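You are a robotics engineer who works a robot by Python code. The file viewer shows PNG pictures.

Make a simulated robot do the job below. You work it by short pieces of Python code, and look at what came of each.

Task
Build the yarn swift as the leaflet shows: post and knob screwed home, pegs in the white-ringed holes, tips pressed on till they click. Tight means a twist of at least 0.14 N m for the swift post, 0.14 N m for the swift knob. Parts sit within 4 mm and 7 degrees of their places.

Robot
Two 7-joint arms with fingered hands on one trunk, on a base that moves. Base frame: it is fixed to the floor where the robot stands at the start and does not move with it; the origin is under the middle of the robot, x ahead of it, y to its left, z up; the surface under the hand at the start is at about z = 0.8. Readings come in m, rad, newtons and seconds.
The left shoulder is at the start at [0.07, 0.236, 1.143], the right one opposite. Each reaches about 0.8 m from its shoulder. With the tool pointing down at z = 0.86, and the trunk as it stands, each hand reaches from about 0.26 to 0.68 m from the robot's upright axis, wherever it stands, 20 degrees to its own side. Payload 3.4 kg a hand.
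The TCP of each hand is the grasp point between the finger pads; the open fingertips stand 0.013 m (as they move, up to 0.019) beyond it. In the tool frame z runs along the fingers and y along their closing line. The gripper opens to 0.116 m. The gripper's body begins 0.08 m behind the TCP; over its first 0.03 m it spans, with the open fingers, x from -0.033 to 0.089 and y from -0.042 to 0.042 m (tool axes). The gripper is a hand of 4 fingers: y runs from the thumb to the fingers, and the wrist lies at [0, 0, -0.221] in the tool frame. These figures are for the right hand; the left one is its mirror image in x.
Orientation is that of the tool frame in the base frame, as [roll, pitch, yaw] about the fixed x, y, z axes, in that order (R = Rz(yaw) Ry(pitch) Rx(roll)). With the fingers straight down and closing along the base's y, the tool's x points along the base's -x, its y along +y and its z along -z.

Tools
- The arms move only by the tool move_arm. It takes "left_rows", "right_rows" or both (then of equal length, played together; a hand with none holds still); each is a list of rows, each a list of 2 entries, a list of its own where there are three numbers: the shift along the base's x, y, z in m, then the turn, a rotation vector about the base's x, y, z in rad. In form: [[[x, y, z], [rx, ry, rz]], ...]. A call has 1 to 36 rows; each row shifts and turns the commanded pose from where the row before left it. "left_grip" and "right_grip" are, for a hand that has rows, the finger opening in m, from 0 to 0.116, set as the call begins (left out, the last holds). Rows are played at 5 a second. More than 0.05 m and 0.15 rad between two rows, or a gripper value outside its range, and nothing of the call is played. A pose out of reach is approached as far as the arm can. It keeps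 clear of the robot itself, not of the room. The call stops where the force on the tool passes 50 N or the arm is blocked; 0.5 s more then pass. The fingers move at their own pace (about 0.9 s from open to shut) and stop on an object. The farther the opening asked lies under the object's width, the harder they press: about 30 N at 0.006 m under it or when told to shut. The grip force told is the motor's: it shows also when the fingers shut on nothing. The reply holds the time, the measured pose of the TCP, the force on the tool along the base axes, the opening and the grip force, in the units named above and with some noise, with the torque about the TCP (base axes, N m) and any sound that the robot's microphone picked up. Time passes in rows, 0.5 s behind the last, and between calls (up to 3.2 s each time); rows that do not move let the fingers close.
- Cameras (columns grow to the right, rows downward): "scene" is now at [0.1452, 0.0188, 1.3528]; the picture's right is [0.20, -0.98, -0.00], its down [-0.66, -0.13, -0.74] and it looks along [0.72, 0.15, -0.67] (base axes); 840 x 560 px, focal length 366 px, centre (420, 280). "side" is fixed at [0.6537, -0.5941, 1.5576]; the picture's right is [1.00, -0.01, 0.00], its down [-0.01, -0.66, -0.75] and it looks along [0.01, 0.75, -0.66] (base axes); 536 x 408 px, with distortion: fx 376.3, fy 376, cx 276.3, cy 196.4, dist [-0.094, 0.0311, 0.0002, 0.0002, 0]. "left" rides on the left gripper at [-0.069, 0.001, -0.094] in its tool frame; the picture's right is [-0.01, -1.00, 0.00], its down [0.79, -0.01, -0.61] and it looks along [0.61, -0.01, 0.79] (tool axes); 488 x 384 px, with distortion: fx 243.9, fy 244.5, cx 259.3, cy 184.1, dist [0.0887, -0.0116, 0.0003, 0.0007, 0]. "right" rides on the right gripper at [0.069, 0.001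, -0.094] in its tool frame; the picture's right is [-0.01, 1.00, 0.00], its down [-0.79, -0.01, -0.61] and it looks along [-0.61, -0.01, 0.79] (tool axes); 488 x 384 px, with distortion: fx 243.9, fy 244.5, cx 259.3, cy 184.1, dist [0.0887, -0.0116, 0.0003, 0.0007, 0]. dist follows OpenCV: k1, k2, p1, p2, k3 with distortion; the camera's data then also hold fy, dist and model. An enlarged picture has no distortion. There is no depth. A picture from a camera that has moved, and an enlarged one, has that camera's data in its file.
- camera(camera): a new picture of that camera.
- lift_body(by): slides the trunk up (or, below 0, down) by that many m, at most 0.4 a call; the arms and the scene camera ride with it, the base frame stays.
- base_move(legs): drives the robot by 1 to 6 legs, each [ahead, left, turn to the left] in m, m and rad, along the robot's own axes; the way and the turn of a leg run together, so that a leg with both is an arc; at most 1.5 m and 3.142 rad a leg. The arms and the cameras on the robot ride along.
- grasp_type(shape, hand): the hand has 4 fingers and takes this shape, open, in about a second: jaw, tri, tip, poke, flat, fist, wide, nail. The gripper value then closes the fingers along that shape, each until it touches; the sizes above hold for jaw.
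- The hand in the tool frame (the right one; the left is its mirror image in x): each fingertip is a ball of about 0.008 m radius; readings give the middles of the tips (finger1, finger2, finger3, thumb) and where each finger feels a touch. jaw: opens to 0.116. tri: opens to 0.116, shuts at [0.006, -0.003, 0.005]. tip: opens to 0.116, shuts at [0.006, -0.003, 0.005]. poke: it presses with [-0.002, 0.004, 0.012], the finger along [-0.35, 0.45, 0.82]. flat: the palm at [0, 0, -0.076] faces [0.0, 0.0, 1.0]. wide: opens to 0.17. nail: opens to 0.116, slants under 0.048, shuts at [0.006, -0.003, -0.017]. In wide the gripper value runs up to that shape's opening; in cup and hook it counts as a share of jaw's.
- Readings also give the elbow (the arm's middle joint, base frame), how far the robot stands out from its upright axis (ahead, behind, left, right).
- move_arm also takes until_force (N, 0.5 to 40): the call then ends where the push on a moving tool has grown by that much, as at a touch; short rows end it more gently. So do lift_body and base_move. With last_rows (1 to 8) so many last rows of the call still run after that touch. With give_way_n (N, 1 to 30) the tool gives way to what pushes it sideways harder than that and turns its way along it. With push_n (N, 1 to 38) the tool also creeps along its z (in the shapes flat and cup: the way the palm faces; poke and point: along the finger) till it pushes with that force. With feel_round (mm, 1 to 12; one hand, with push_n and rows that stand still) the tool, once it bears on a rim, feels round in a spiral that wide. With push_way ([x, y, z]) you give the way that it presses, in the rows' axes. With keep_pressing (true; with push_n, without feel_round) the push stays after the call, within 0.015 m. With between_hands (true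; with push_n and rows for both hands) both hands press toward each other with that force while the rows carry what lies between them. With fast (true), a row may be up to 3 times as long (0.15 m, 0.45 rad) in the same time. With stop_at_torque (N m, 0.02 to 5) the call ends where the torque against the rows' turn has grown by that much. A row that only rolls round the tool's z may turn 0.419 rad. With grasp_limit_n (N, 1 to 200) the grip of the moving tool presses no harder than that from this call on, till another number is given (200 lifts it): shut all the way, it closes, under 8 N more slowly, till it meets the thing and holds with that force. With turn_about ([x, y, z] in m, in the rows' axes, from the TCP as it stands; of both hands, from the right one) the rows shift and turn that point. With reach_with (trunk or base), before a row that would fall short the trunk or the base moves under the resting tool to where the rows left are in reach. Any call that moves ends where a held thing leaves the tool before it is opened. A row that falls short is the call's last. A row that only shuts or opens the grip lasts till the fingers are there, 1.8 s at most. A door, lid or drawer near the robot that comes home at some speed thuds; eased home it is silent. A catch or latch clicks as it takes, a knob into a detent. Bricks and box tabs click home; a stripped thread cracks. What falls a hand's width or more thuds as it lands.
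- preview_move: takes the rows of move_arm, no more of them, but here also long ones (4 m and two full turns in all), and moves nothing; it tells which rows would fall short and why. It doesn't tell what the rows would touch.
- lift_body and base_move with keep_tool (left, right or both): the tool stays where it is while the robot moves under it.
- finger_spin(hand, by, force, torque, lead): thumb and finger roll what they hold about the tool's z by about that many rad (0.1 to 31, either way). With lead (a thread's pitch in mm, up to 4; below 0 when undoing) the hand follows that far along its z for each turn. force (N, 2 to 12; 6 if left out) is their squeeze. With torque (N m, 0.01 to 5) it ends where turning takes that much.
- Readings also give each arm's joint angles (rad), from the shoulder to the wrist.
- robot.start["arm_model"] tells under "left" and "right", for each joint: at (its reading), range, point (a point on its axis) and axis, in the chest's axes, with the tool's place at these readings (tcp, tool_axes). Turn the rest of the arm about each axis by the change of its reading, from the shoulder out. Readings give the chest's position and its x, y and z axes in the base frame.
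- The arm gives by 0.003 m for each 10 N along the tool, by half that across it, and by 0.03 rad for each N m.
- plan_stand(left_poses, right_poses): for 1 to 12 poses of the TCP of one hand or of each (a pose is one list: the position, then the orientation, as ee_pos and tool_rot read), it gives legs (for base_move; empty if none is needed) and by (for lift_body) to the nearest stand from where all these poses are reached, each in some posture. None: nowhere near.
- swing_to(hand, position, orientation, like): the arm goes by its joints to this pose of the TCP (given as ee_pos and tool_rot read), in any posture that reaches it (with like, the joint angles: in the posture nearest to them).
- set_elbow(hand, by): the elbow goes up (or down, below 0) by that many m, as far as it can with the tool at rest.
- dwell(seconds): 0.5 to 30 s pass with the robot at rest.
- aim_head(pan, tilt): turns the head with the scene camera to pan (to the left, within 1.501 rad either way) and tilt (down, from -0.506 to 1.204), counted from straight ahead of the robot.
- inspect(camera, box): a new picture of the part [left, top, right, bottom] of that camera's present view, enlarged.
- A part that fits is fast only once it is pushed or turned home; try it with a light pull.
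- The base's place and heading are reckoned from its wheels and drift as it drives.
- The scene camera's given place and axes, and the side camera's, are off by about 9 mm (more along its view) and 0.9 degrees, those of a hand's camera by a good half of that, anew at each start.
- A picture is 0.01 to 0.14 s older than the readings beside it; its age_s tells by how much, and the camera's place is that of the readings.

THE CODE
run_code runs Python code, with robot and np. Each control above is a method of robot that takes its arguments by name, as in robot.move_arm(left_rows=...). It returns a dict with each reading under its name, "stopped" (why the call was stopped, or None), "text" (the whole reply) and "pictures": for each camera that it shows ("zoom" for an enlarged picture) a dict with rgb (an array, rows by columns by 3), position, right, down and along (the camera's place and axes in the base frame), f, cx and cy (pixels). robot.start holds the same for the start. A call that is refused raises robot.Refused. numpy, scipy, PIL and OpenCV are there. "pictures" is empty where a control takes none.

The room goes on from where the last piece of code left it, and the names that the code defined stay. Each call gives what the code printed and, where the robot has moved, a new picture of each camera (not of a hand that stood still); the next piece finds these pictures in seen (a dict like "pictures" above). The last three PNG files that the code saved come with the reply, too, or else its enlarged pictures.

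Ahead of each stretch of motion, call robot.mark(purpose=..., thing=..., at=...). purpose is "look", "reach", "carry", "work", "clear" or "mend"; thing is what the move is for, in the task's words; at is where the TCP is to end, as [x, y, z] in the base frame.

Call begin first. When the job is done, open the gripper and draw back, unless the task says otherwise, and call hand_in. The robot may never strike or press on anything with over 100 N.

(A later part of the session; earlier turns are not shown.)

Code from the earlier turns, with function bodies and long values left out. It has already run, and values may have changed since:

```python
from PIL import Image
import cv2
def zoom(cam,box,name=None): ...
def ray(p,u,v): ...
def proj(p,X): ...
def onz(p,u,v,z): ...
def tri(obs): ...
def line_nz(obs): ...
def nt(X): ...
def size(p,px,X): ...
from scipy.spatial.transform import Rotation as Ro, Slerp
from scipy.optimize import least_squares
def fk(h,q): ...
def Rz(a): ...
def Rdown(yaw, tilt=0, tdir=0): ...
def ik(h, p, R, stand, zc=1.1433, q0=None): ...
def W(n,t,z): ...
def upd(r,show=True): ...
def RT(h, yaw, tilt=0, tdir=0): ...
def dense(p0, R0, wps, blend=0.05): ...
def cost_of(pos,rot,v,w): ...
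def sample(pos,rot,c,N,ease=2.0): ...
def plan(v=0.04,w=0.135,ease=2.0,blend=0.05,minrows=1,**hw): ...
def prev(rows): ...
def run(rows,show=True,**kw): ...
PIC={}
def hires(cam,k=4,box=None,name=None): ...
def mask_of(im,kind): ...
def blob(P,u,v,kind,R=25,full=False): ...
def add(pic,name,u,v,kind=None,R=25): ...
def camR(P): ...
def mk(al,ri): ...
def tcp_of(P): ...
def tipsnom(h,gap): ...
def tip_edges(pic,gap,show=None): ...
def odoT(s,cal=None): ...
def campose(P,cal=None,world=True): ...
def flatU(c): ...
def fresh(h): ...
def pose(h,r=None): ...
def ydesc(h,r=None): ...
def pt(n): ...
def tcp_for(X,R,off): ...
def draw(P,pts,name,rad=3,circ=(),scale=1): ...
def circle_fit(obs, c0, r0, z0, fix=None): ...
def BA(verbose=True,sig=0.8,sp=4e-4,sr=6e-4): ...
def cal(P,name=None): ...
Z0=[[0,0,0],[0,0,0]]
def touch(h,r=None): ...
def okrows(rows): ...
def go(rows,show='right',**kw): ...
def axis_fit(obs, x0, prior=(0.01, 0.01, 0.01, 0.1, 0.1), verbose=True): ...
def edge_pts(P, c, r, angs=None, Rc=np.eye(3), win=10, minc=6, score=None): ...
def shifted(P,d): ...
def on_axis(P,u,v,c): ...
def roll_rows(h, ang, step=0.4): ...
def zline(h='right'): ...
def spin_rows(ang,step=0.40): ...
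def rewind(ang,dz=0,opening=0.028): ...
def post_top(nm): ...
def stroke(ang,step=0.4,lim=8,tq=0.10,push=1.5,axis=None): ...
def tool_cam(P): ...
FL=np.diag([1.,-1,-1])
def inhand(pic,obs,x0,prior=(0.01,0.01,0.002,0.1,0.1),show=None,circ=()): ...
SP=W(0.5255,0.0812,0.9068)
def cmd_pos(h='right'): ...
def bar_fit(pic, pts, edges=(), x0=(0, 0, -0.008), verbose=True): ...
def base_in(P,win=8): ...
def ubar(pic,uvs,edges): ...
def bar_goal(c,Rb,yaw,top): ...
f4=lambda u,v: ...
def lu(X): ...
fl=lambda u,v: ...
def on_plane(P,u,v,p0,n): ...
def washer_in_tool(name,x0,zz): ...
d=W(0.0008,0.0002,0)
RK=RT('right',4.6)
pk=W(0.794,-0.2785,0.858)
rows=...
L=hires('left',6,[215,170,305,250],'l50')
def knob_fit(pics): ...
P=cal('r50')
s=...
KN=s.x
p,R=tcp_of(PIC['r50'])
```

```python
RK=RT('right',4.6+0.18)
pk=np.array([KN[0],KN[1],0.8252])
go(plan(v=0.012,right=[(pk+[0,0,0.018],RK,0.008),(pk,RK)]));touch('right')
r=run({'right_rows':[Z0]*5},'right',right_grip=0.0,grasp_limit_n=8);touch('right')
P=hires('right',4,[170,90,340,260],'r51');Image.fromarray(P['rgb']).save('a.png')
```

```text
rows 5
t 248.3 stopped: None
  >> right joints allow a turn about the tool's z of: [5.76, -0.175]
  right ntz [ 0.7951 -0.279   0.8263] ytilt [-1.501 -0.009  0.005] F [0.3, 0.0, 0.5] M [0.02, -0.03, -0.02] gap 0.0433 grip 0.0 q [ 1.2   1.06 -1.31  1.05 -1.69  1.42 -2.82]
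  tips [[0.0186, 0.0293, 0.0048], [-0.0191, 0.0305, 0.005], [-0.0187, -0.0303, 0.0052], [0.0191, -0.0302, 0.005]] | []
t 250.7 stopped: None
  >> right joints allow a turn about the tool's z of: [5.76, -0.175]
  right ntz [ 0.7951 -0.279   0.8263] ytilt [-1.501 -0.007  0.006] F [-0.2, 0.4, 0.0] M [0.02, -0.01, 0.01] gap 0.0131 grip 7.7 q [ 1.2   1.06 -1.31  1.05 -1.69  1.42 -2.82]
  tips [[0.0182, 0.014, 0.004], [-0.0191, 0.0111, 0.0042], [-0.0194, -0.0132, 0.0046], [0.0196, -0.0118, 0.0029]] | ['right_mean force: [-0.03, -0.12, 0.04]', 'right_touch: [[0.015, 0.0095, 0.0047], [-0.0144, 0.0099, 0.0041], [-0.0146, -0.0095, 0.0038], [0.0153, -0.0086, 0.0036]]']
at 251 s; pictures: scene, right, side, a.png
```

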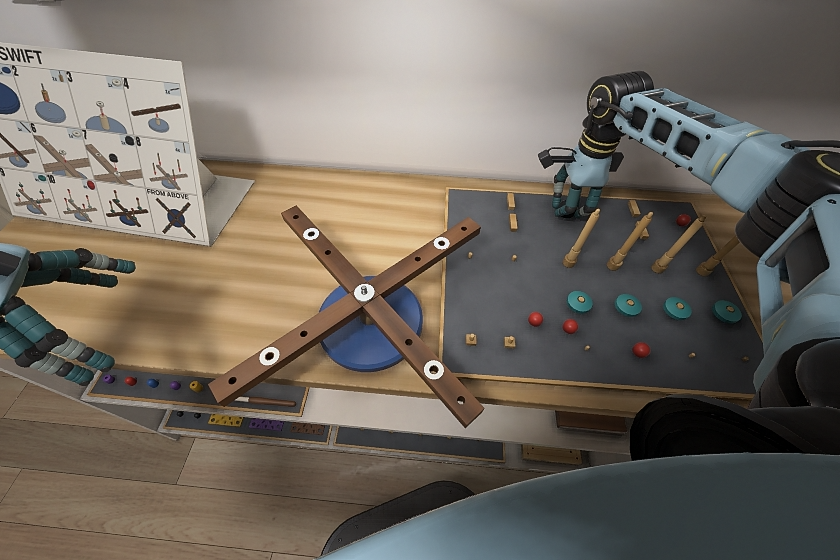

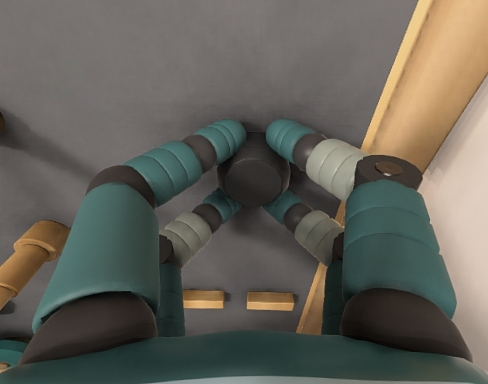

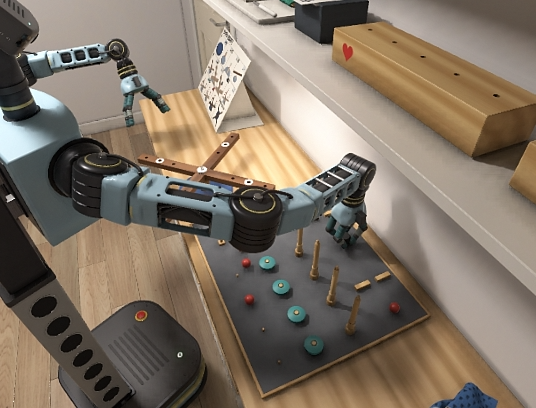

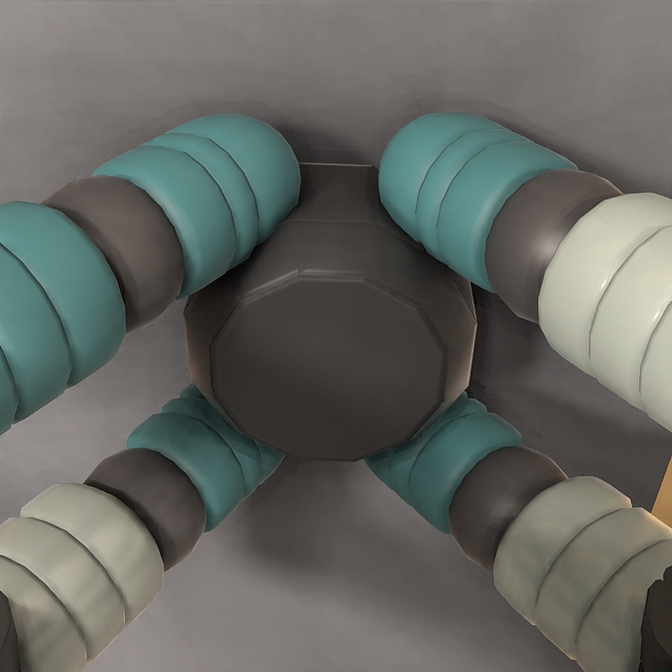

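```python
offK=np.array([0.0003,0.0002,0.0175])
RS=RT('right',6.05)
ph=tcp_for(SP+[0,0,0.004],RS,offK);print(nt(ph))
assert np.linalg.norm(nt(ph)[:2]-[0.5255,0.0812])<0.003
p,R=pose('right')
robot.mark(purpose='carry',thing='swift knob',at=[float(ph[0]),float(ph[1]),0.918])
rows=plan(v=0.036,w=0.125,right=[(p+[0,0,0.04],R,0.025),(W(0.745,-0.17,0.945),RT('right',4.95),0.05),(ph+[0,0,0.020]+W(0.008,-0.008,0),RS,0.015),(ph,RS)])
go(rows);touch('right')
P=hires('right',4,[170,50,340,260],'r52');Image.fromarray(P['rgb']).save('a.png')
L=hires('left',6,[215,170,305,250],'l52');Image.fromarray(L['rgb']).save('b.png')
S=hires('scene',6,[330,255,395,315],'h52');Image.fromarray(S['rgb']).save('c.png')
```

```text
[0.5257 0.0809 0.9283]
rows 17
t 255.3 stopped: None
  >> right joints allow a turn about the tool's z of: [5.76, -0.175]
  right ntz [0.523  0.0792 0.9263] ytilt [-0.233  0.001 -0.003] F [0.4, -0.4, -0.6] M [0.01, 0.01, -0.01] gap 0.013 grip 8.6 q [ 1.41  0.51 -1.4   1.88 -1.68  1.7  -2.71]
  tips [[0.0182, 0.014, 0.004], [-0.0191, 0.0111, 0.0042], [-0.0194, -0.0132, 0.0046], [0.0196, -0.0118, 0.0029]] | ['right_touch: [[0.0145, 0.0104, 0.0038], [-0.0148, 0.0091, 0.0045], [-0.0146, -0.0106, 0.0045], [0.0149, -0.0097, 0.0031]]']
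at 255 s; pictures: scene, right, side, a.png, b.png, c.png
```

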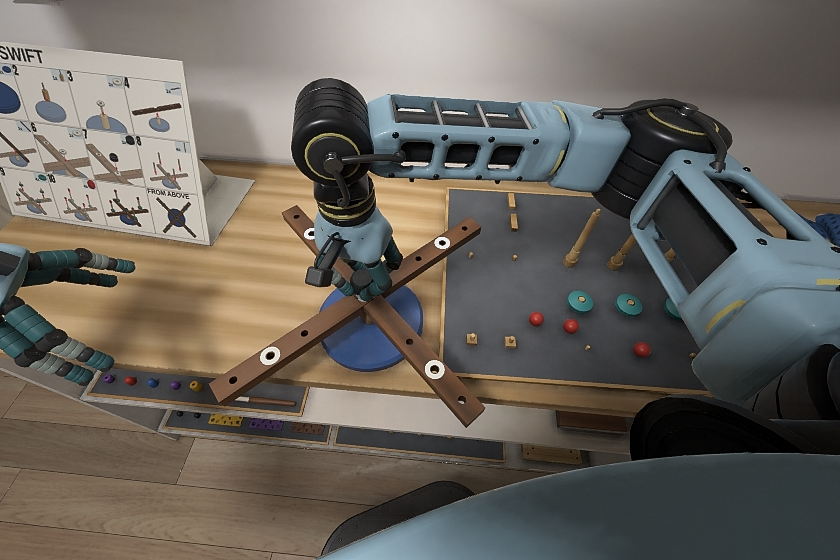

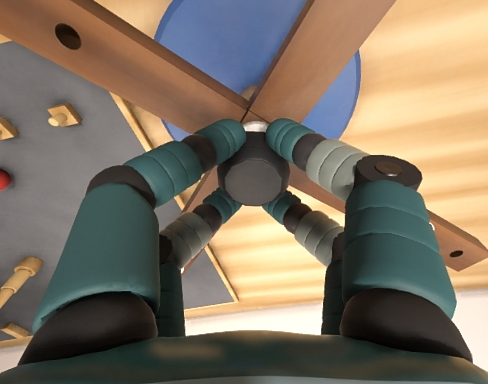

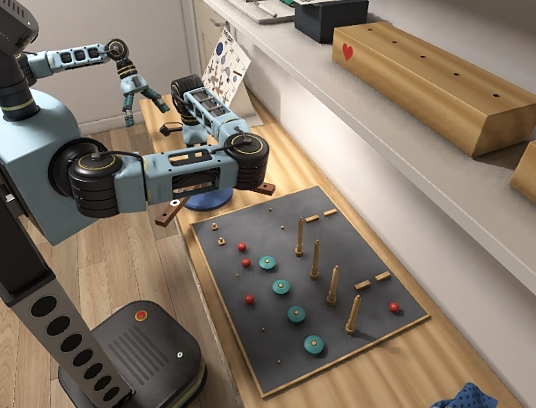

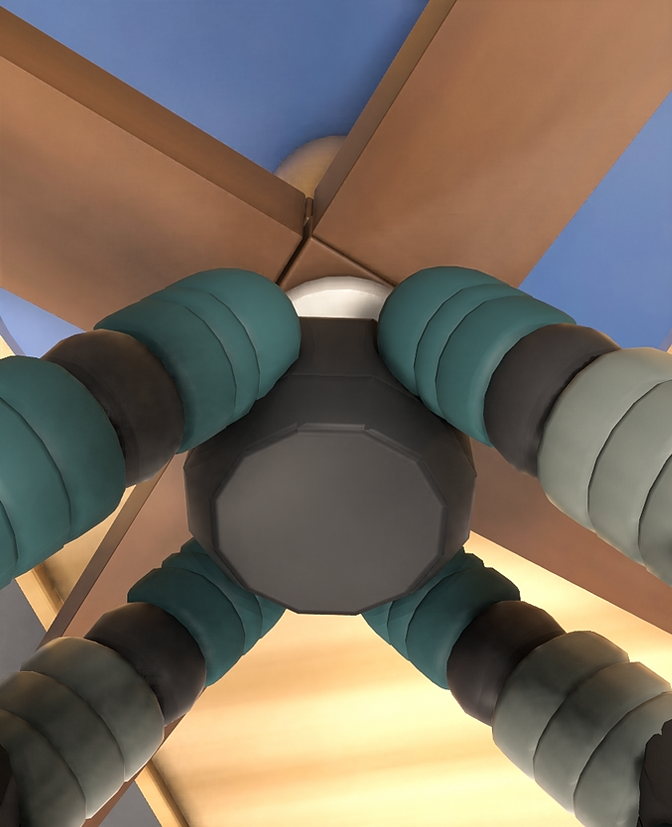

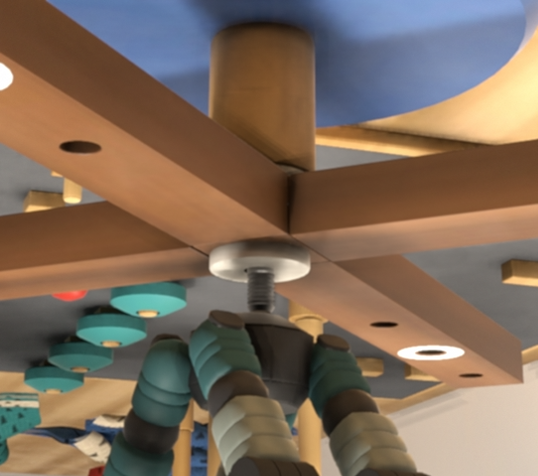

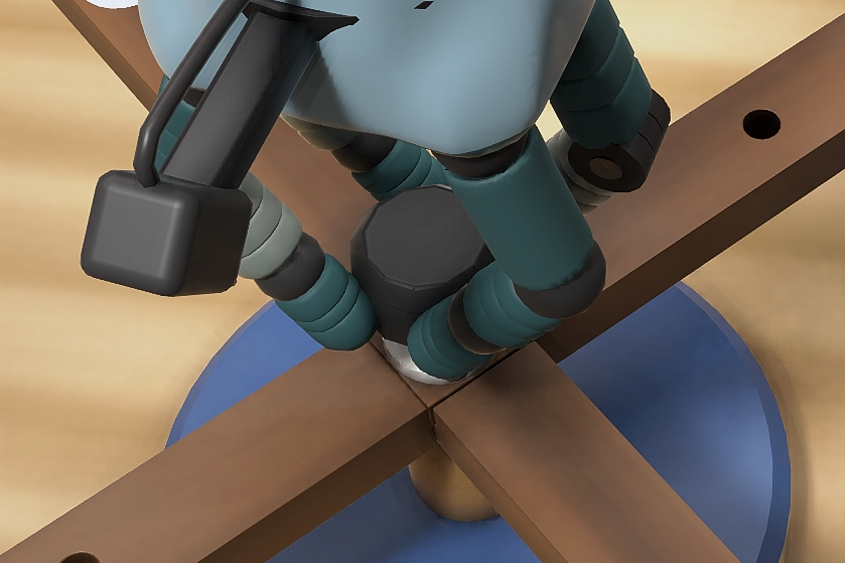

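```python
def knob_in_tool(name,top,up=(),low=()):
    T=tool_cam(PIC[name])
    def f(x):
        e=[];Rk=Ro.from_rotvec([x[4],x[5],0]).as_matrix()
        for uvs,z,r in ((top,0,0.0137),(up,-0.0045,0.0178),(low,-0.019,0.0178)):
            a=x[3]+np.arange(12)*np.pi/6;Q=proj(T,x[:3]+np.c_[r*np.cos(a),r*np.sin(a),z+0*a]@Rk.T)
            for uv in uvs:
                j=np.argmin(np.linalg.norm(Q-uv,axis=1));e+=list(Q[j]-uv)
        return np.r_[e,(x[2]-0.0072)/0.0005,x[4:]/0.03]
    s=min((least_squares(f,[0,0,0.0072,p0,0,0],x_scale=[1e-3]*3+[.05]*3) for p0 in np.arange(4)*np.pi/24),key=lambda s:s.cost)
    x=s.x;Rk=Ro.from_rotvec([x[4],x[5],0]).as_matrix();b=FL@(x[:3]+Rk@[0,0,-0.0247])
    print(' top',FL@x[:3],'tilt',x[4:],'bottom',b,'res',np.abs(s.fun).max());return FL@x[:3],b
kt,kb=knob_in_tool('r52',[(216,504),(250,591),(300,612),(360,613),(412,591),(443,549),(445,502),(417,458),(366,430),(299,432),(245,459)],up=[(186,470),(472,470),(373,376),(299,377)],low=[(301,317),(376,319)])
p,R=tcp_of(PIC['r52']);P=cal('r52')
def cross_from(P,corner,e1,e2,z=0.8897):
    c=onz(P,*corner,z);d1=onz(P,*e1,z)-c;d2=onz(P,*e2,z)-c;d1/=np.linalg.norm(d1);d2/=np.linalg.norm(d2)
    b=-(d1+d2);b/=np.linalg.norm(b);return c+b*0.0212,np.degrees(np.arccos(d1@d2))
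C,ang=cross_from(P,(308,234),(0,57),(456,0));print('cross r',nt(C),ang)
Pc=np.array(P['position']);Rc=np.c_[P['right'],P['down'],P['along']];T=tool_cam(PIC['r52']);Rt=np.c_[T['right'],T['down'],T['along']]
def tool2cal(name,X):
    P=cal(name);T=tool_cam(PIC[name]);Rc=np.c_[P['right'],P['down'],P['along']];Rt=np.c_[T['right'],T['down'],T['along']]
    return np.array(P['position'])+Rc@Rt.T@(FL@np.array(X)-T['position'])
KB=tool2cal('r52',kb);KT=tool2cal('r52',kt);print('knob bottom',nt(KB),'top',nt(KT),'tcp',nt(p))
S=cal('h52');C2,ang=cross_from(S,(431,408),(200,562),(566,562));print('cross s',nt(C2),ang)
draw(S,[],'a.png',circ=[(KT-C+C2,0.0137),(KT-C+C2-[0,0,0.0045],0.0178)])
Lp=cal('l52');sp=on_axis(Lp,261,308,SP);print(nt(sp))
dl=sp-C;dl[2]=0
draw(Lp,[KB+dl],'b.png',circ=[(KT+dl-[0,0,0.019],0.0178),(KT+dl-[0,0,0.0045],0.0178),(KB+dl,0.0137)],scale=2)
```

```text
top [ 0.001   0.0004 -0.0074] tilt [-0.0039  0.0021] bottom [0.001  0.0005 0.0173] res 7.448765495879968
cross r [0.5262 0.0822 0.8897] 91.75429155399183
knob bottom [0.5234 0.0815 0.9097] top [0.5233 0.0815 0.9344] tcp [0.5242 0.0808 0.9269]
cross s [0.526  0.0813 0.8897] 90.07642979547535
[0.5253 0.0811 0.906 ]
at 255 s; pictures: a.png, b.png
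```

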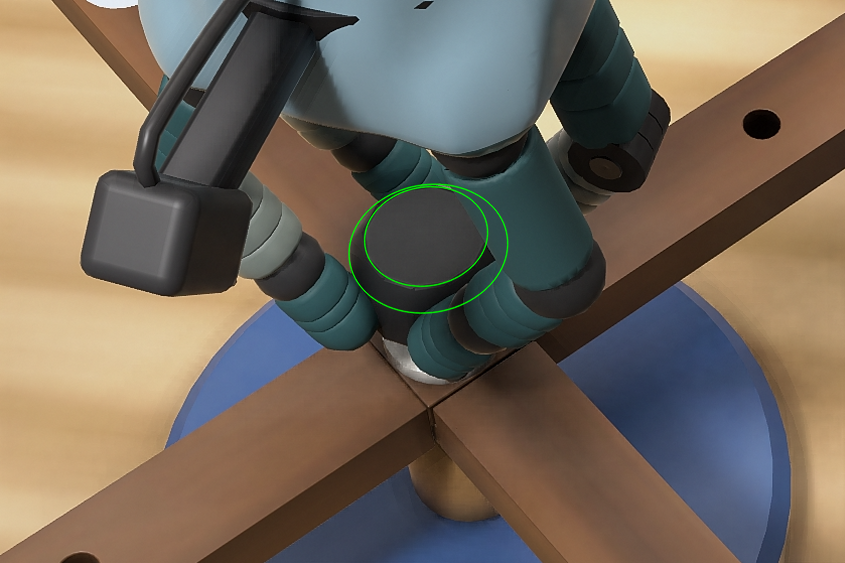

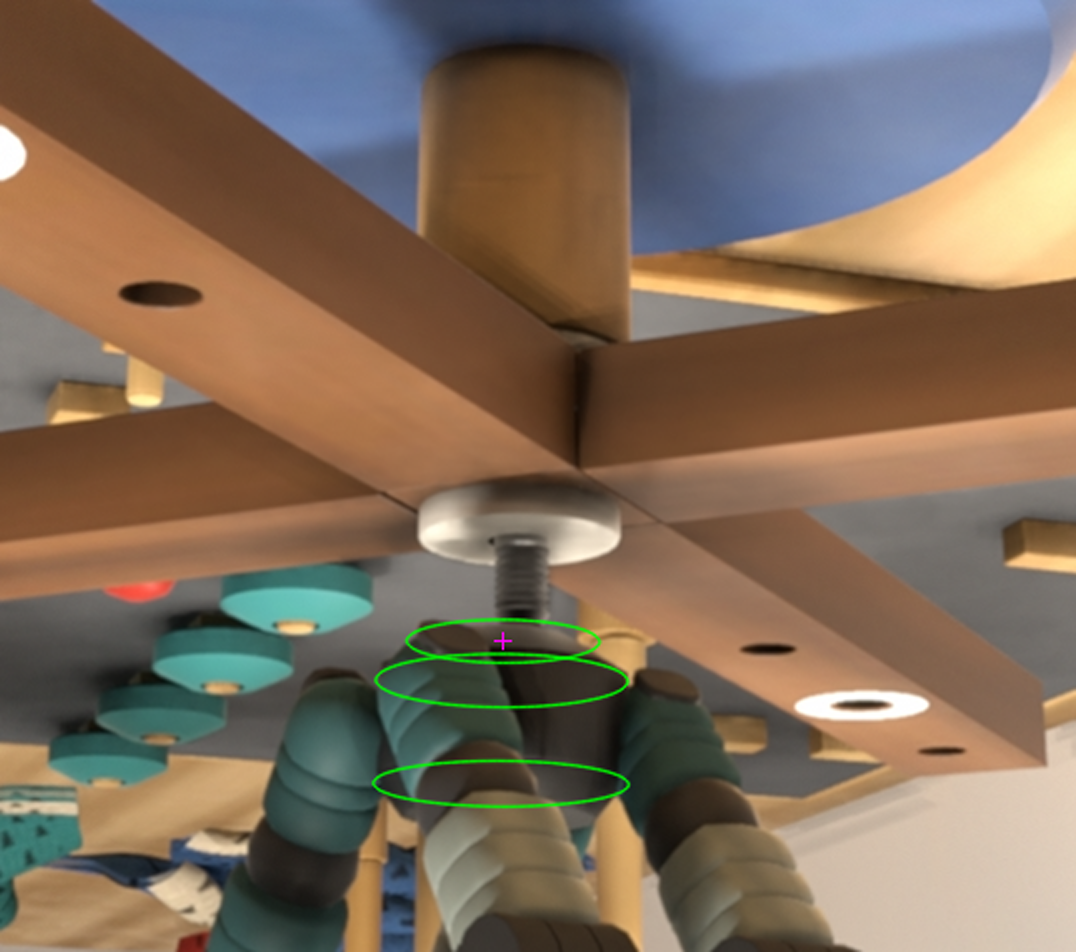

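```python
d=W(0.0023,0.0006,0)
rows=[[list(d*0.7),[0,0,0]],[list(d*0.3+[0,0,-0.001]),[0,0,0]]]+[[[0,0,-0.0015],[0,0,0]]]*8
r=go({'right_rows':rows},until_force=3.5);touch('right')
P=hires('right',4,[170,50,340,260],'r53');Image.fromarray(P['rgb']).save('a.png')
L=hires('left',6,[215,170,305,250],'l53');Image.fromarray(L['rgb']).save('b.png')
print(nt(tcp_of(P)[0]))
```

```text
rows 10
t 258.0 stopped: stopped in row 10 (right hand): the force on the tool changed by as much as was asked; the commanded pose now lies on the row's line, as far along as the tool got
  >> right joints allow a turn about the tool's z of: [5.76, -0.175] | stopped in row 10 (right hand): the force on the tool changed by as much as was asked; the commanded pose now lies on the row's line, as far along as the tool got
  right ntz [0.5255 0.0808 0.9172] ytilt [-0.233  0.001 -0.003] F [-2.1, -0.5, 2.8] M [-0.04, 0.04, 0.01] gap 0.0131 grip 7.8 q [ 1.4   0.51 -1.41  1.87 -1.7   1.69 -2.72]
  tips [[0.0182, 0.014, 0.004], [-0.0191, 0.0111, 0.0042], [-0.0194, -0.0132, 0.0046], [0.0189, -0.0099, 0.003]] | ['right_touch: [[0.0145, 0.01, 0.0044], [-0.0158, 0.0097, 0.0047], [-0.0144, -0.0101, 0.0048], [0.0161, -0.0095, 0.0036]]']
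[0.5253 0.0804 0.9186]
at 258 s; pictures: scene, right, side, a.png, b.png
```

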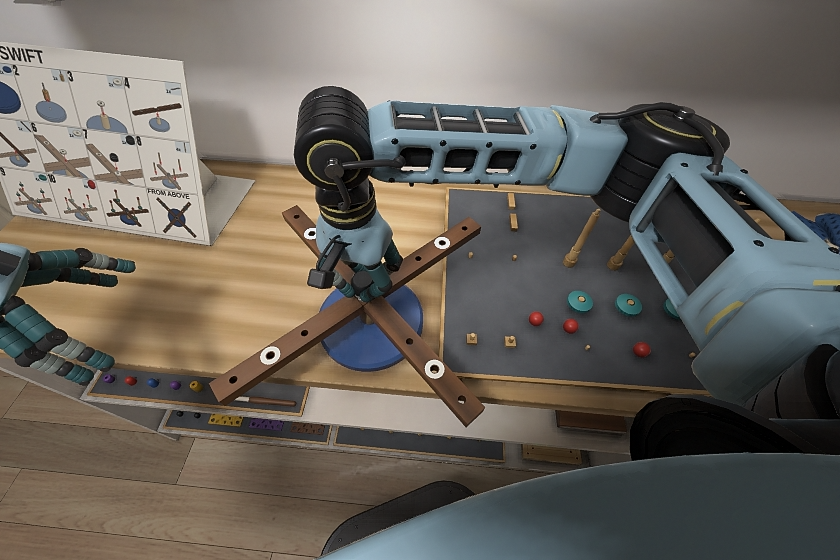

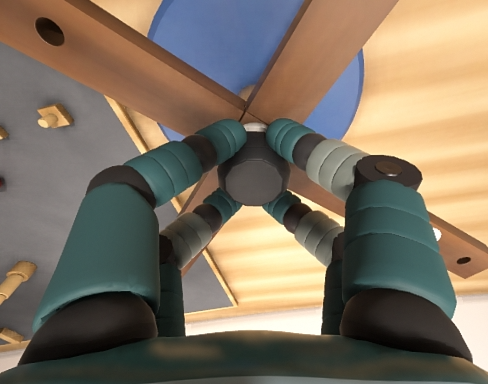

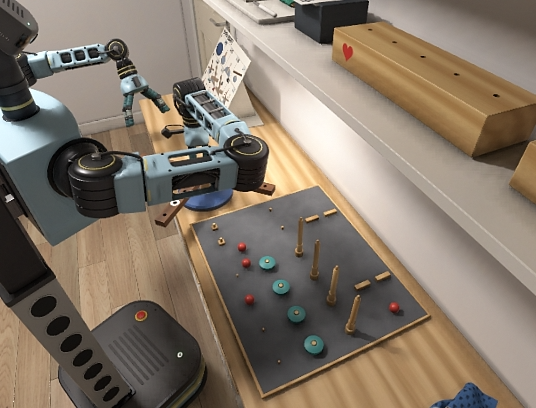

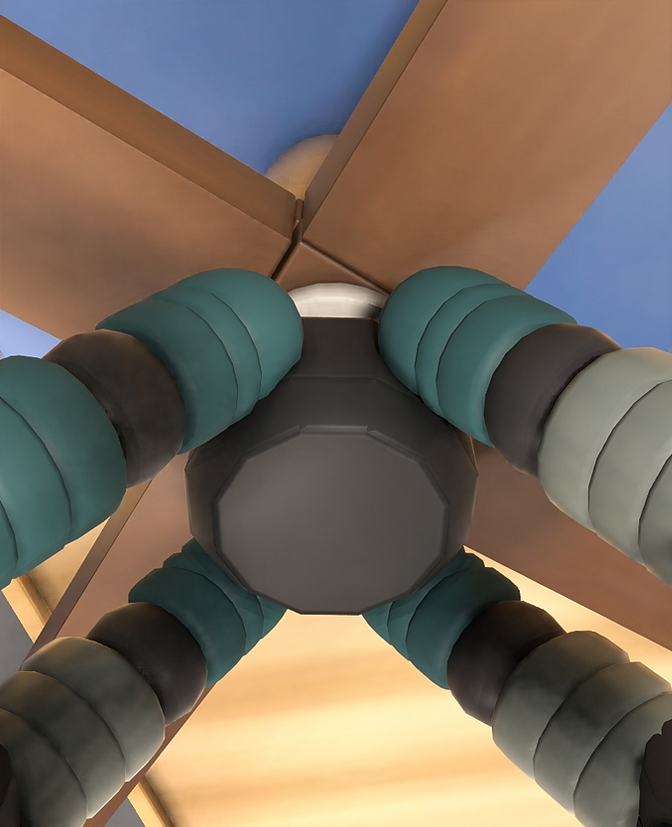

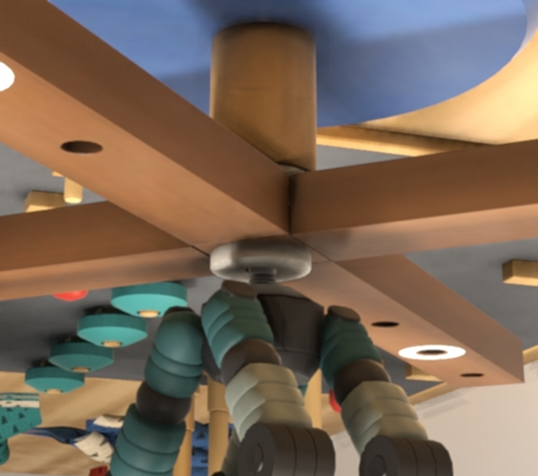

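```python
robot.mark(purpose='work',thing='swift knob',at=[float(SP[0]),float(SP[1]),0.913])
rows=spin_rows(5.55,0.28);rows[0][0]=[-0.0005,-0.0001,0]
r=go({'right_rows':rows},stop_at_torque=0.10,push_n=2);touch('right')
L=hires('left',6,[215,170,305,250],'l54');Image.fromarray(L['rgb']).save('b.png')
print(nt(pose('right')[0]))
```

```text
rows 21
t 262.9 stopped: None
  >> right joints allow a turn about the tool's z of: [0.175, -5.76]
  right ntz [0.5261 0.0801 0.9179] ytilt [0.498 0.002 0.002] F [-0.3, 3.3, 2.1] M [-0.02, -0.02, 0.03] gap 0.0131 grip 7.5 q [ 1.13  0.44 -1.13  1.88 -1.9   1.9   2.78]
  tips [[0.0182, 0.014, 0.004], [-0.0191, 0.0111, 0.0042], [-0.0194, -0.0132, 0.0046], [0.0189, -0.0099, 0.003]] | ['right_touch: [[0.0147, 0.0102, 0.004], [-0.0142, 0.0102, 0.0056], [-0.0148, -0.0096, 0.0041], [0.0154, -0.0079, 0.0028]]']
[0.5263 0.0809 0.9186]
at 263 s; pictures: scene, right, side, b.png
```

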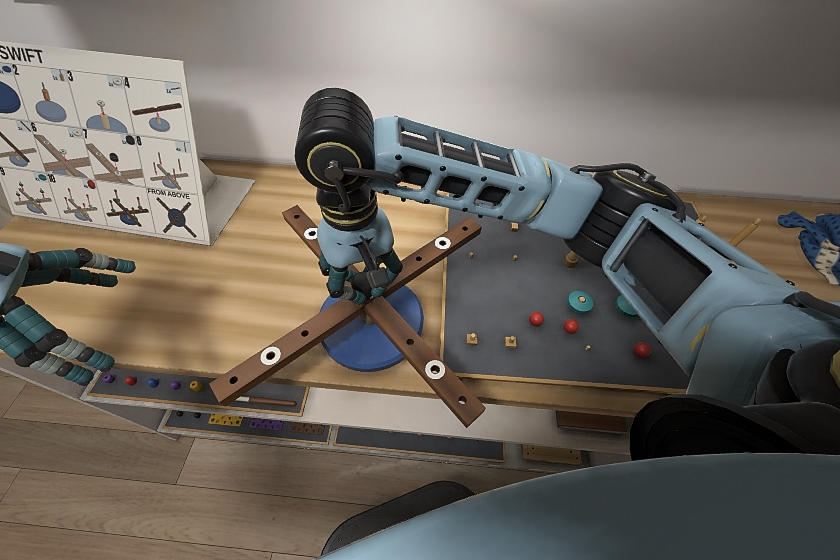

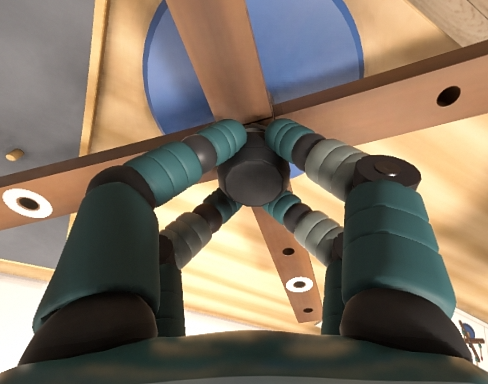

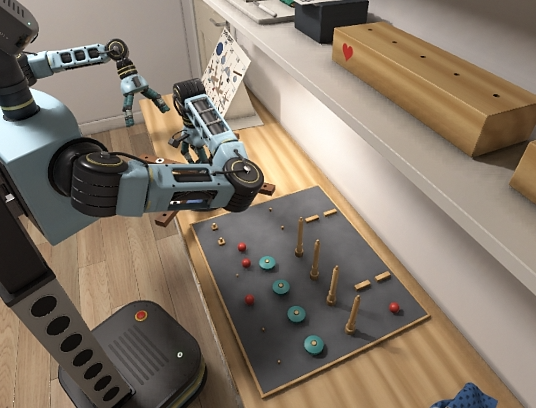

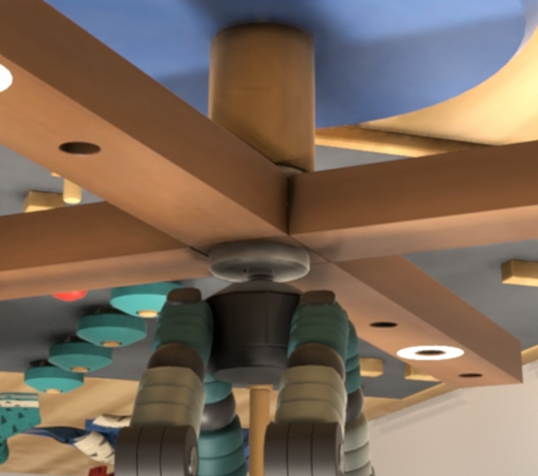

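```python
def knob_h(name):
    L=hires('left',6,[235,200,285,250],name);return L
r=rewind(5.5,opening=0.034)
La=knob_h('l55')
p,R=pose('right');print(nt(p))
AX=W(0.5260,0.0812,0)
r=stroke(5.5,step=0.3,lim=8,tq=0.10,push=2,axis=[AX[0],AX[1],0.917])
Lb=knob_h('l56')
Image.fromarray(cv2.resize(np.hstack([PIC['l54']['rgb'][180:470,120:410],La['rgb'][:290,:290],Lb['rgb'][:290,:290]]),None,fx=1.6,fy=1.6,interpolation=cv2.INTER_CUBIC)).save('b.png')
```

```text
rows 16
t 267.5 stopped: None
  >> right joints allow a turn about the tool's z of: [5.76, -0.175]
  right ntz [0.5266 0.0809 0.9163] ytilt [-0.281  0.004 -0.003] F [0.4, 0.0, -0.5] M [0.01, -0.01, -0.03] gap 0.0347 grip 0.0 q [ 1.46  0.52 -1.48  1.87 -1.66  1.64 -2.67]
[0.5253 0.0804 0.9167]
rows 20
t 273.2 stopped: None
  >> right joints allow a turn about the tool's z of: [0.175, -5.76]
  right ntz [0.5267 0.0811 0.9136] ytilt [ 0.503  0.    -0.003] F [-2.0, -1.0, 0.7] M [-0.02, 0.04, 0.05] gap 0.0167 grip 8.0 q [ 1.24  0.48 -1.26  1.86 -1.81  1.8   2.8 ]
  tips [[0.0188, 0.015, 0.0046], [-0.0188, 0.0122, 0.004], [-0.0188, -0.0131, 0.0046], [0.0196, -0.0161, 0.0042]] | ['right_touch: [[0.0137, 0.0112, 0.0042], [-0.014, 0.0087, 0.0032], [-0.0144, -0.0095, 0.0043], [0.0148, -0.0111, 0.0039]]']
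at 273 s; pictures: scene, right, side, b.png
```

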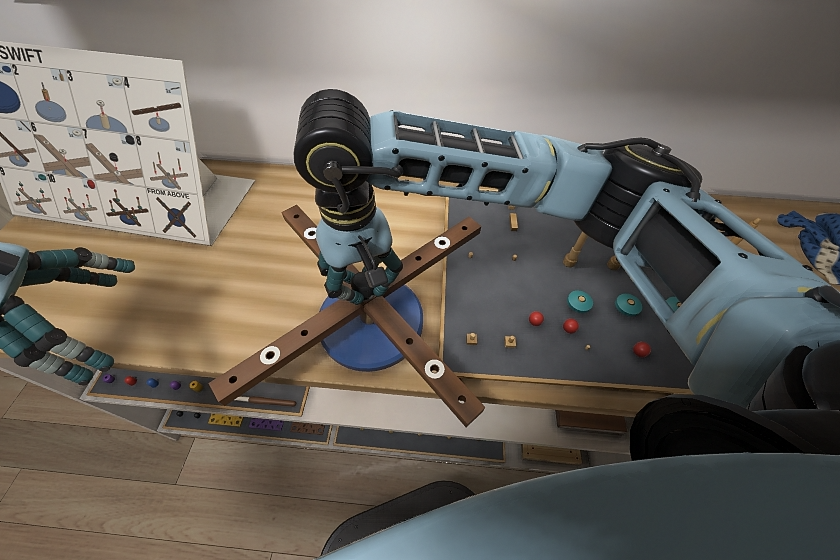

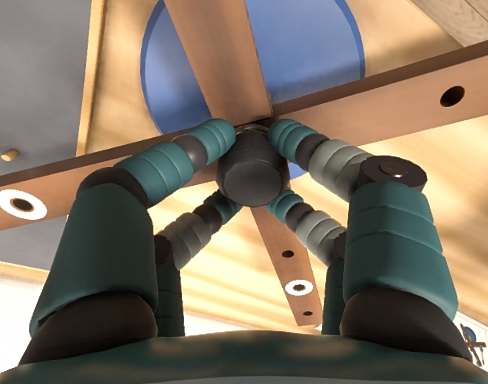

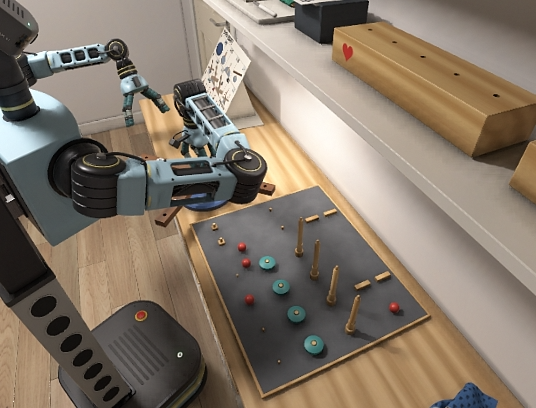

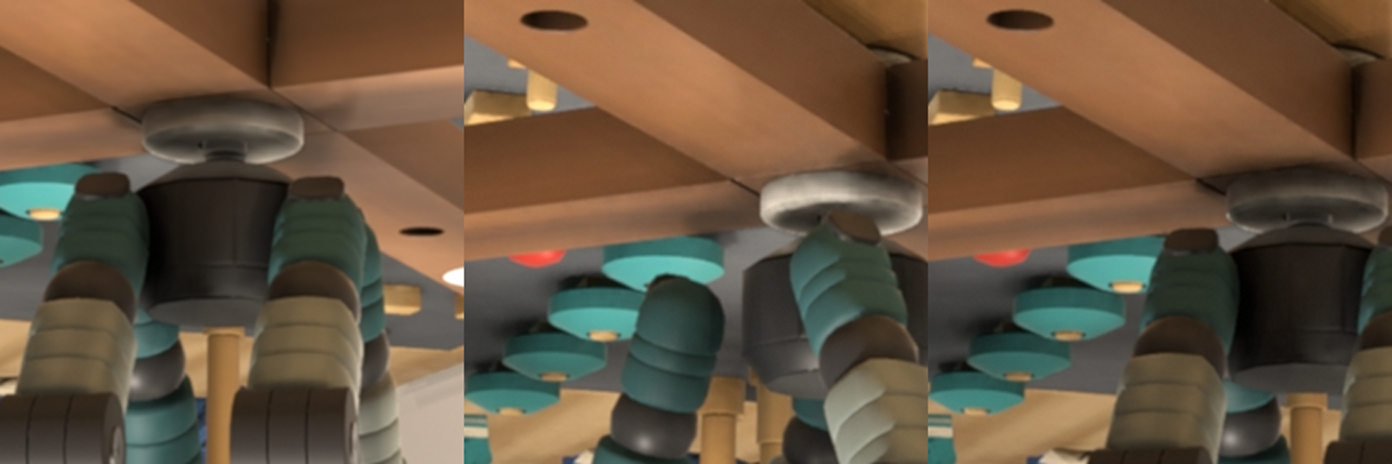

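```python
ims=[]
for k in range(2):
    p,R=pose('right');zt=0.9162-0.0011*k
    r=rewind(5.5,dz=float(np.clip(zt-p[2],-0.002,0.003)),opening=0.034)
    r=stroke(5.5,step=0.26,lim=8,tq=0.10,push=1.5,axis=[AX[0],AX[1],zt])
    ims.append(hires('left',6,[215,170,305,250],'l57_%d'%k)['rgb'][180:470,120:410])
    if r['stopped']: break
Image.fromarray(cv2.resize(np.hstack(ims),None,fx=1.6,fy=1.6,interpolation=cv2.INTER_CUBIC)).save('b.png')
```

```text
rows 16
t 276.8 stopped: None
  >> right joints allow a turn about the tool's z of: [5.76, -0.175]
  right ntz [0.527  0.0813 0.914 ] ytilt [-0.282 -0.    -0.002] F [0.1, -0.2, -0.1] M [0.01, 0.01, 0.02] gap 0.0358 grip 0.0 q [ 1.44  0.52 -1.47  1.86 -1.67  1.64 -2.67]
rows 23
t 283.2 stopped: None
  >> right joints allow a turn about the tool's z of: [0.175, -5.76]
  right ntz [0.5272 0.0809 0.9127] ytilt [0.501 0.001 0.001] F [-0.1, 2.5, 1.7] M [0.03, 0.0, 0.06] gap 0.0179 grip 8.1 q [ 1.22  0.48 -1.23  1.87 -1.83  1.82  2.8 ]
  tips [[0.0191, 0.0147, 0.0034], [-0.0186, 0.0123, 0.0041], [-0.019, -0.0134, 0.0028], [0.0192, -0.0155, 0.0039]] | ['right_touch: [[0.0154, 0.0111, 0.0026], [-0.014, 0.0093, 0.0033], [-0.0134, -0.0097, 0.0031], [0.0138, -0.0134, 0.0035]]']
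rows 16
t 286.9 stopped: None
  >> right joints allow a turn about the tool's z of: [5.76, -0.175]
  right ntz [0.5263 0.0795 0.9128] ytilt [-0.28   0.005 -0.004] F [0.9, -0.7, 0.2] M [0.0, 0.0, 0.01] gap 0.0346 grip 0.1 q [ 1.45  0.52 -1.48  1.87 -1.66  1.64 -2.67]
rows 23
t 293.3 stopped: None
  >> right joints allow a turn about the tool's z of: [0.175, -5.76]
  right ntz [0.5243 0.0808 0.9124] ytilt [ 0.499 -0.001 -0.003] F [-2.3, -4.0, 1.3] M [-0.01, 0.03, -0.02] gap 0.0177 grip 7.4 q [ 1.24  0.47 -1.26  1.87 -1.81  1.8   2.81]
  tips [[0.0188, 0.0125, 0.0039], [-0.019, 0.0133, 0.0043], [-0.0187, -0.0171, 0.0025], [0.0194, -0.0141, 0.0033]] | ['right_touch: [[0.0137, 0.0087, 0.004], [-0.0141, 0.0092, 0.0036], [-0.015, -0.0134, 0.0035], [0.0157, -0.0112, 0.0033]]']
at 293 s; pictures: scene, side, b.png
```

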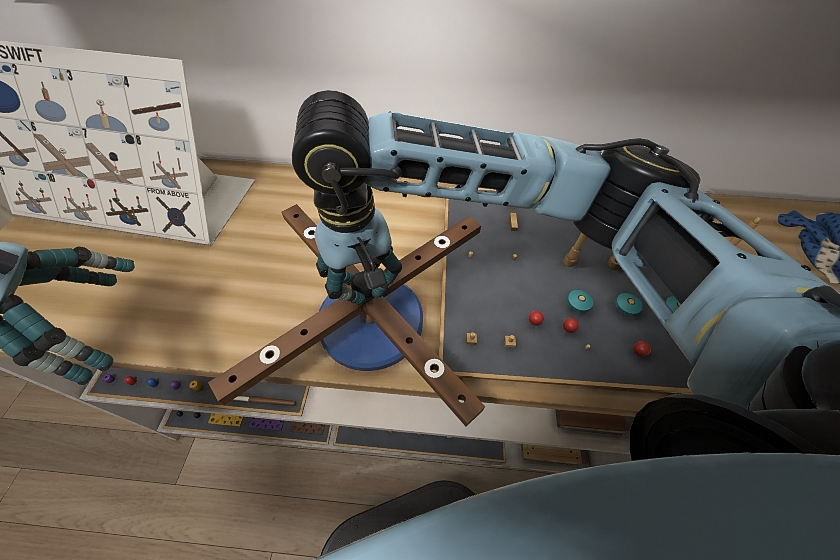

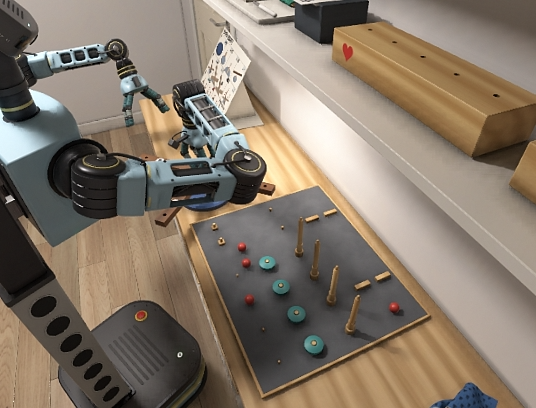

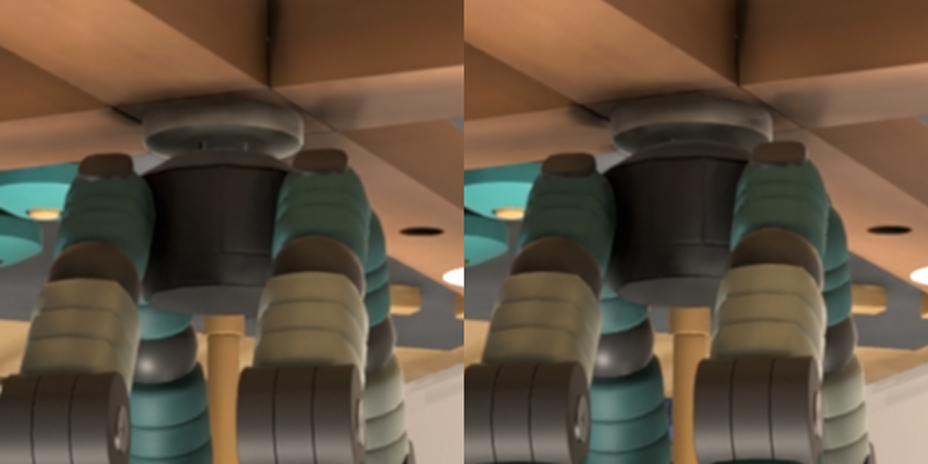

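```python
ims=[]
for k in range(2,4):
    p,R=pose('right');zt=0.9162-0.0011*k
    r=rewind(5.5,dz=float(np.clip(zt-p[2],-0.002,0.003)),opening=0.034)
    r=stroke(5.5,step=0.22,lim=8,tq=0.10,push=1.5,axis=[AX[0],AX[1],zt])
    ims.append(hires('left',6,[215,170,305,250],'l57_%d'%k)['rgb'][180:470,120:410])
    if r['stopped']: break
Image.fromarray(cv2.resize(np.hstack(ims),None,fx=1.6,fy=1.6,interpolation=cv2.INTER_CUBIC)).save('b.png')
```

```text
rows 16
t 297.0 stopped: None
  >> right joints allow a turn about the tool's z of: [5.76, -0.175]
  right ntz [0.5266 0.0837 0.9138] ytilt [-0.275  0.004  0.   ] F [1.1, 0.0, -0.4] M [0.03, -0.03, 0.03] gap 0.0348 grip 0.1 q [ 1.45  0.51 -1.47  1.86 -1.67  1.64 -2.68]
rows 26
t 302.1 stopped: stopped in row 18 (right hand): the torque grew by the amount asked; the commanded pose is now the measured one
  >> right joints allow a turn about the tool's z of: [2.443, -3.665] | stopped in row 18 (right hand): the torque grew by the amount asked; the commanded pose is now the measured one
  right ntz [0.5254 0.0811 0.9108] ytilt [ 2.627 -0.003 -0.006] F [1.6, -2.9, 0.3] M [-0.03, -0.06, -0.21] gap 0.0137 grip 7.6 q [ 1.33  0.5  -1.35  1.86 -1.74  1.73  0.69]
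  tips [[0.0195, 0.0146, 0.0041], [-0.0193, 0.0123, 0.0044], [-0.0195, -0.0145, 0.0044], [0.0197, -0.0123, 0.0038]] | ['right_touch: [[0.0143, 0.011, 0.0043], [-0.015, 0.0101, 0.0036], [-0.0137, -0.0105, 0.0033], [0.0156, -0.0093, 0.0037]]']
at 302 s; pictures: scene, right, side, b.png
```

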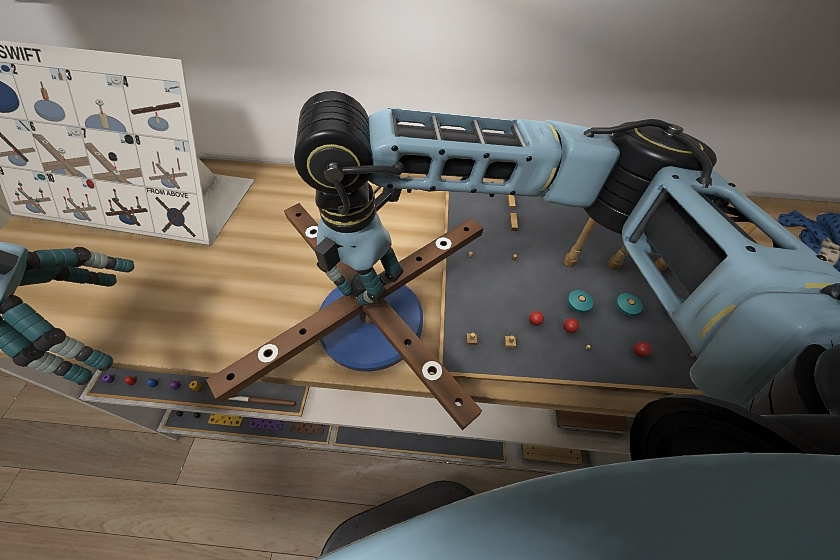

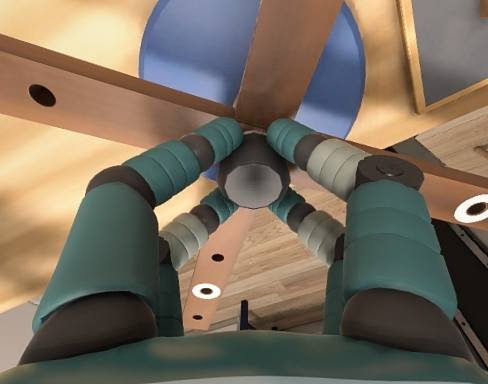

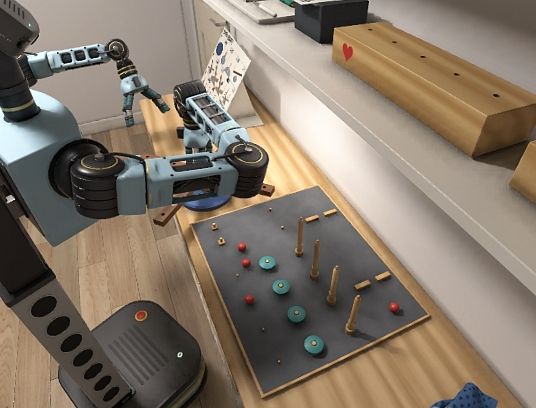

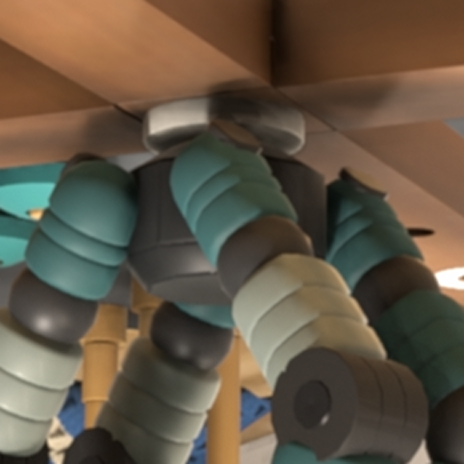

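```python
def meanM(n=3):
    r=robot.move_arm(right_rows=[Z0]*n);upd(r,False);return r
r=go({'right_rows':[[[0.0002,-0.0005,0],[0,0,-0.012]]]+[[[0,0,0],[0,0,-0.012]]]*8},right_grip=0.0,grasp_limit_n=13,stop_at_torque=0.22);touch('right')
```

```text
rows 9
t 304.5 stopped: None
  >> right joints allow a turn about the tool's z of: [2.269, -3.665]
  right ntz [0.5255 0.0809 0.9106] ytilt [ 2.54  -0.003  0.003] F [-1.1, -1.9, -0.2] M [-0.02, 0.03, 0.15] gap 0.0142 grip 13.2 q [ 1.32  0.5  -1.35  1.87 -1.75  1.73  0.78]
  tips [[0.0187, 0.0132, 0.0038], [-0.0184, 0.0142, 0.0043], [-0.0193, -0.0131, 0.0041], [0.0204, -0.0116, 0.0034]] | ['right_touch: [[0.0145, 0.0104, 0.004], [-0.0152, 0.0105, 0.0032], [-0.0155, -0.0099, 0.0035], [0.0142, -0.0103, 0.0029]]']
at 305 s; pictures: scene, right, side
```

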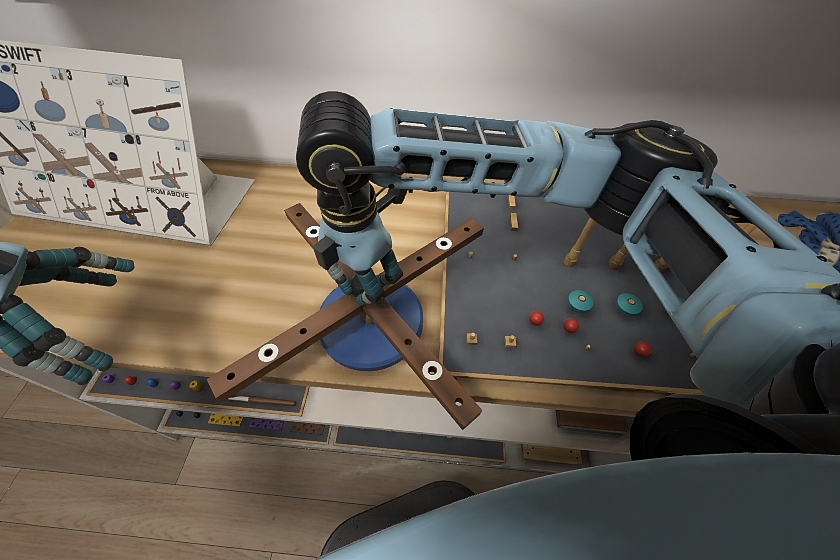

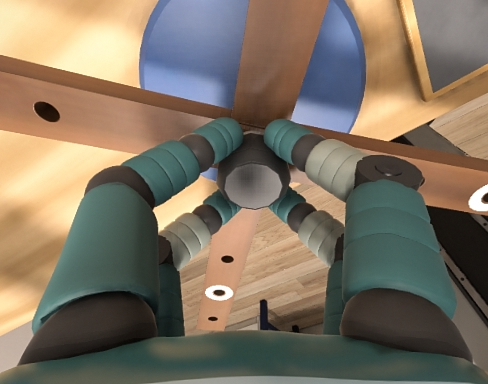

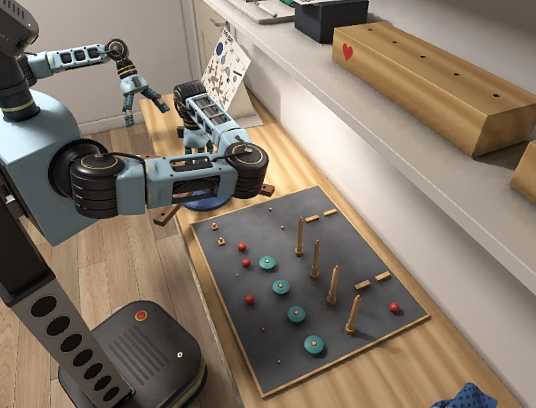

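```python
r=go({'right_rows':[[[0,0,0],[0,0,-0.010]]]*6},stop_at_torque=0.10);touch('right')
print([l for l in r['text'].split('\n') if 'heard' in l])
```

```text
rows 6
t 306.8 stopped: stopped in row 6 (right hand): the torque grew by the amount asked; the commanded pose is now the measured one
  >> right joints allow a turn about the tool's z of: [2.269, -3.84] | stopped in row 6 (right hand): the torque grew by the amount asked; the commanded pose is now the measured one
  right ntz [0.5253 0.0809 0.9105] ytilt [ 2.498 -0.007 -0.006] F [0.0, -0.5, 1.5] M [0.0, 0.03, 0.18] gap 0.0139 grip 13.2 q [ 1.32  0.5  -1.35  1.86 -1.75  1.74  0.82]
  tips [[0.0187, 0.0132, 0.0038], [-0.0184, 0.0142, 0.0043], [-0.0193, -0.0131, 0.0041], [0.0204, -0.0116, 0.0034]] | ['right_touch: [[0.015, 0.0105, 0.0037], [-0.015, 0.0103, 0.0034], [-0.0147, -0.0096, 0.004], [0.0147, -0.0104, 0.0032]]']
[]
at 307 s; pictures: scene, side
```

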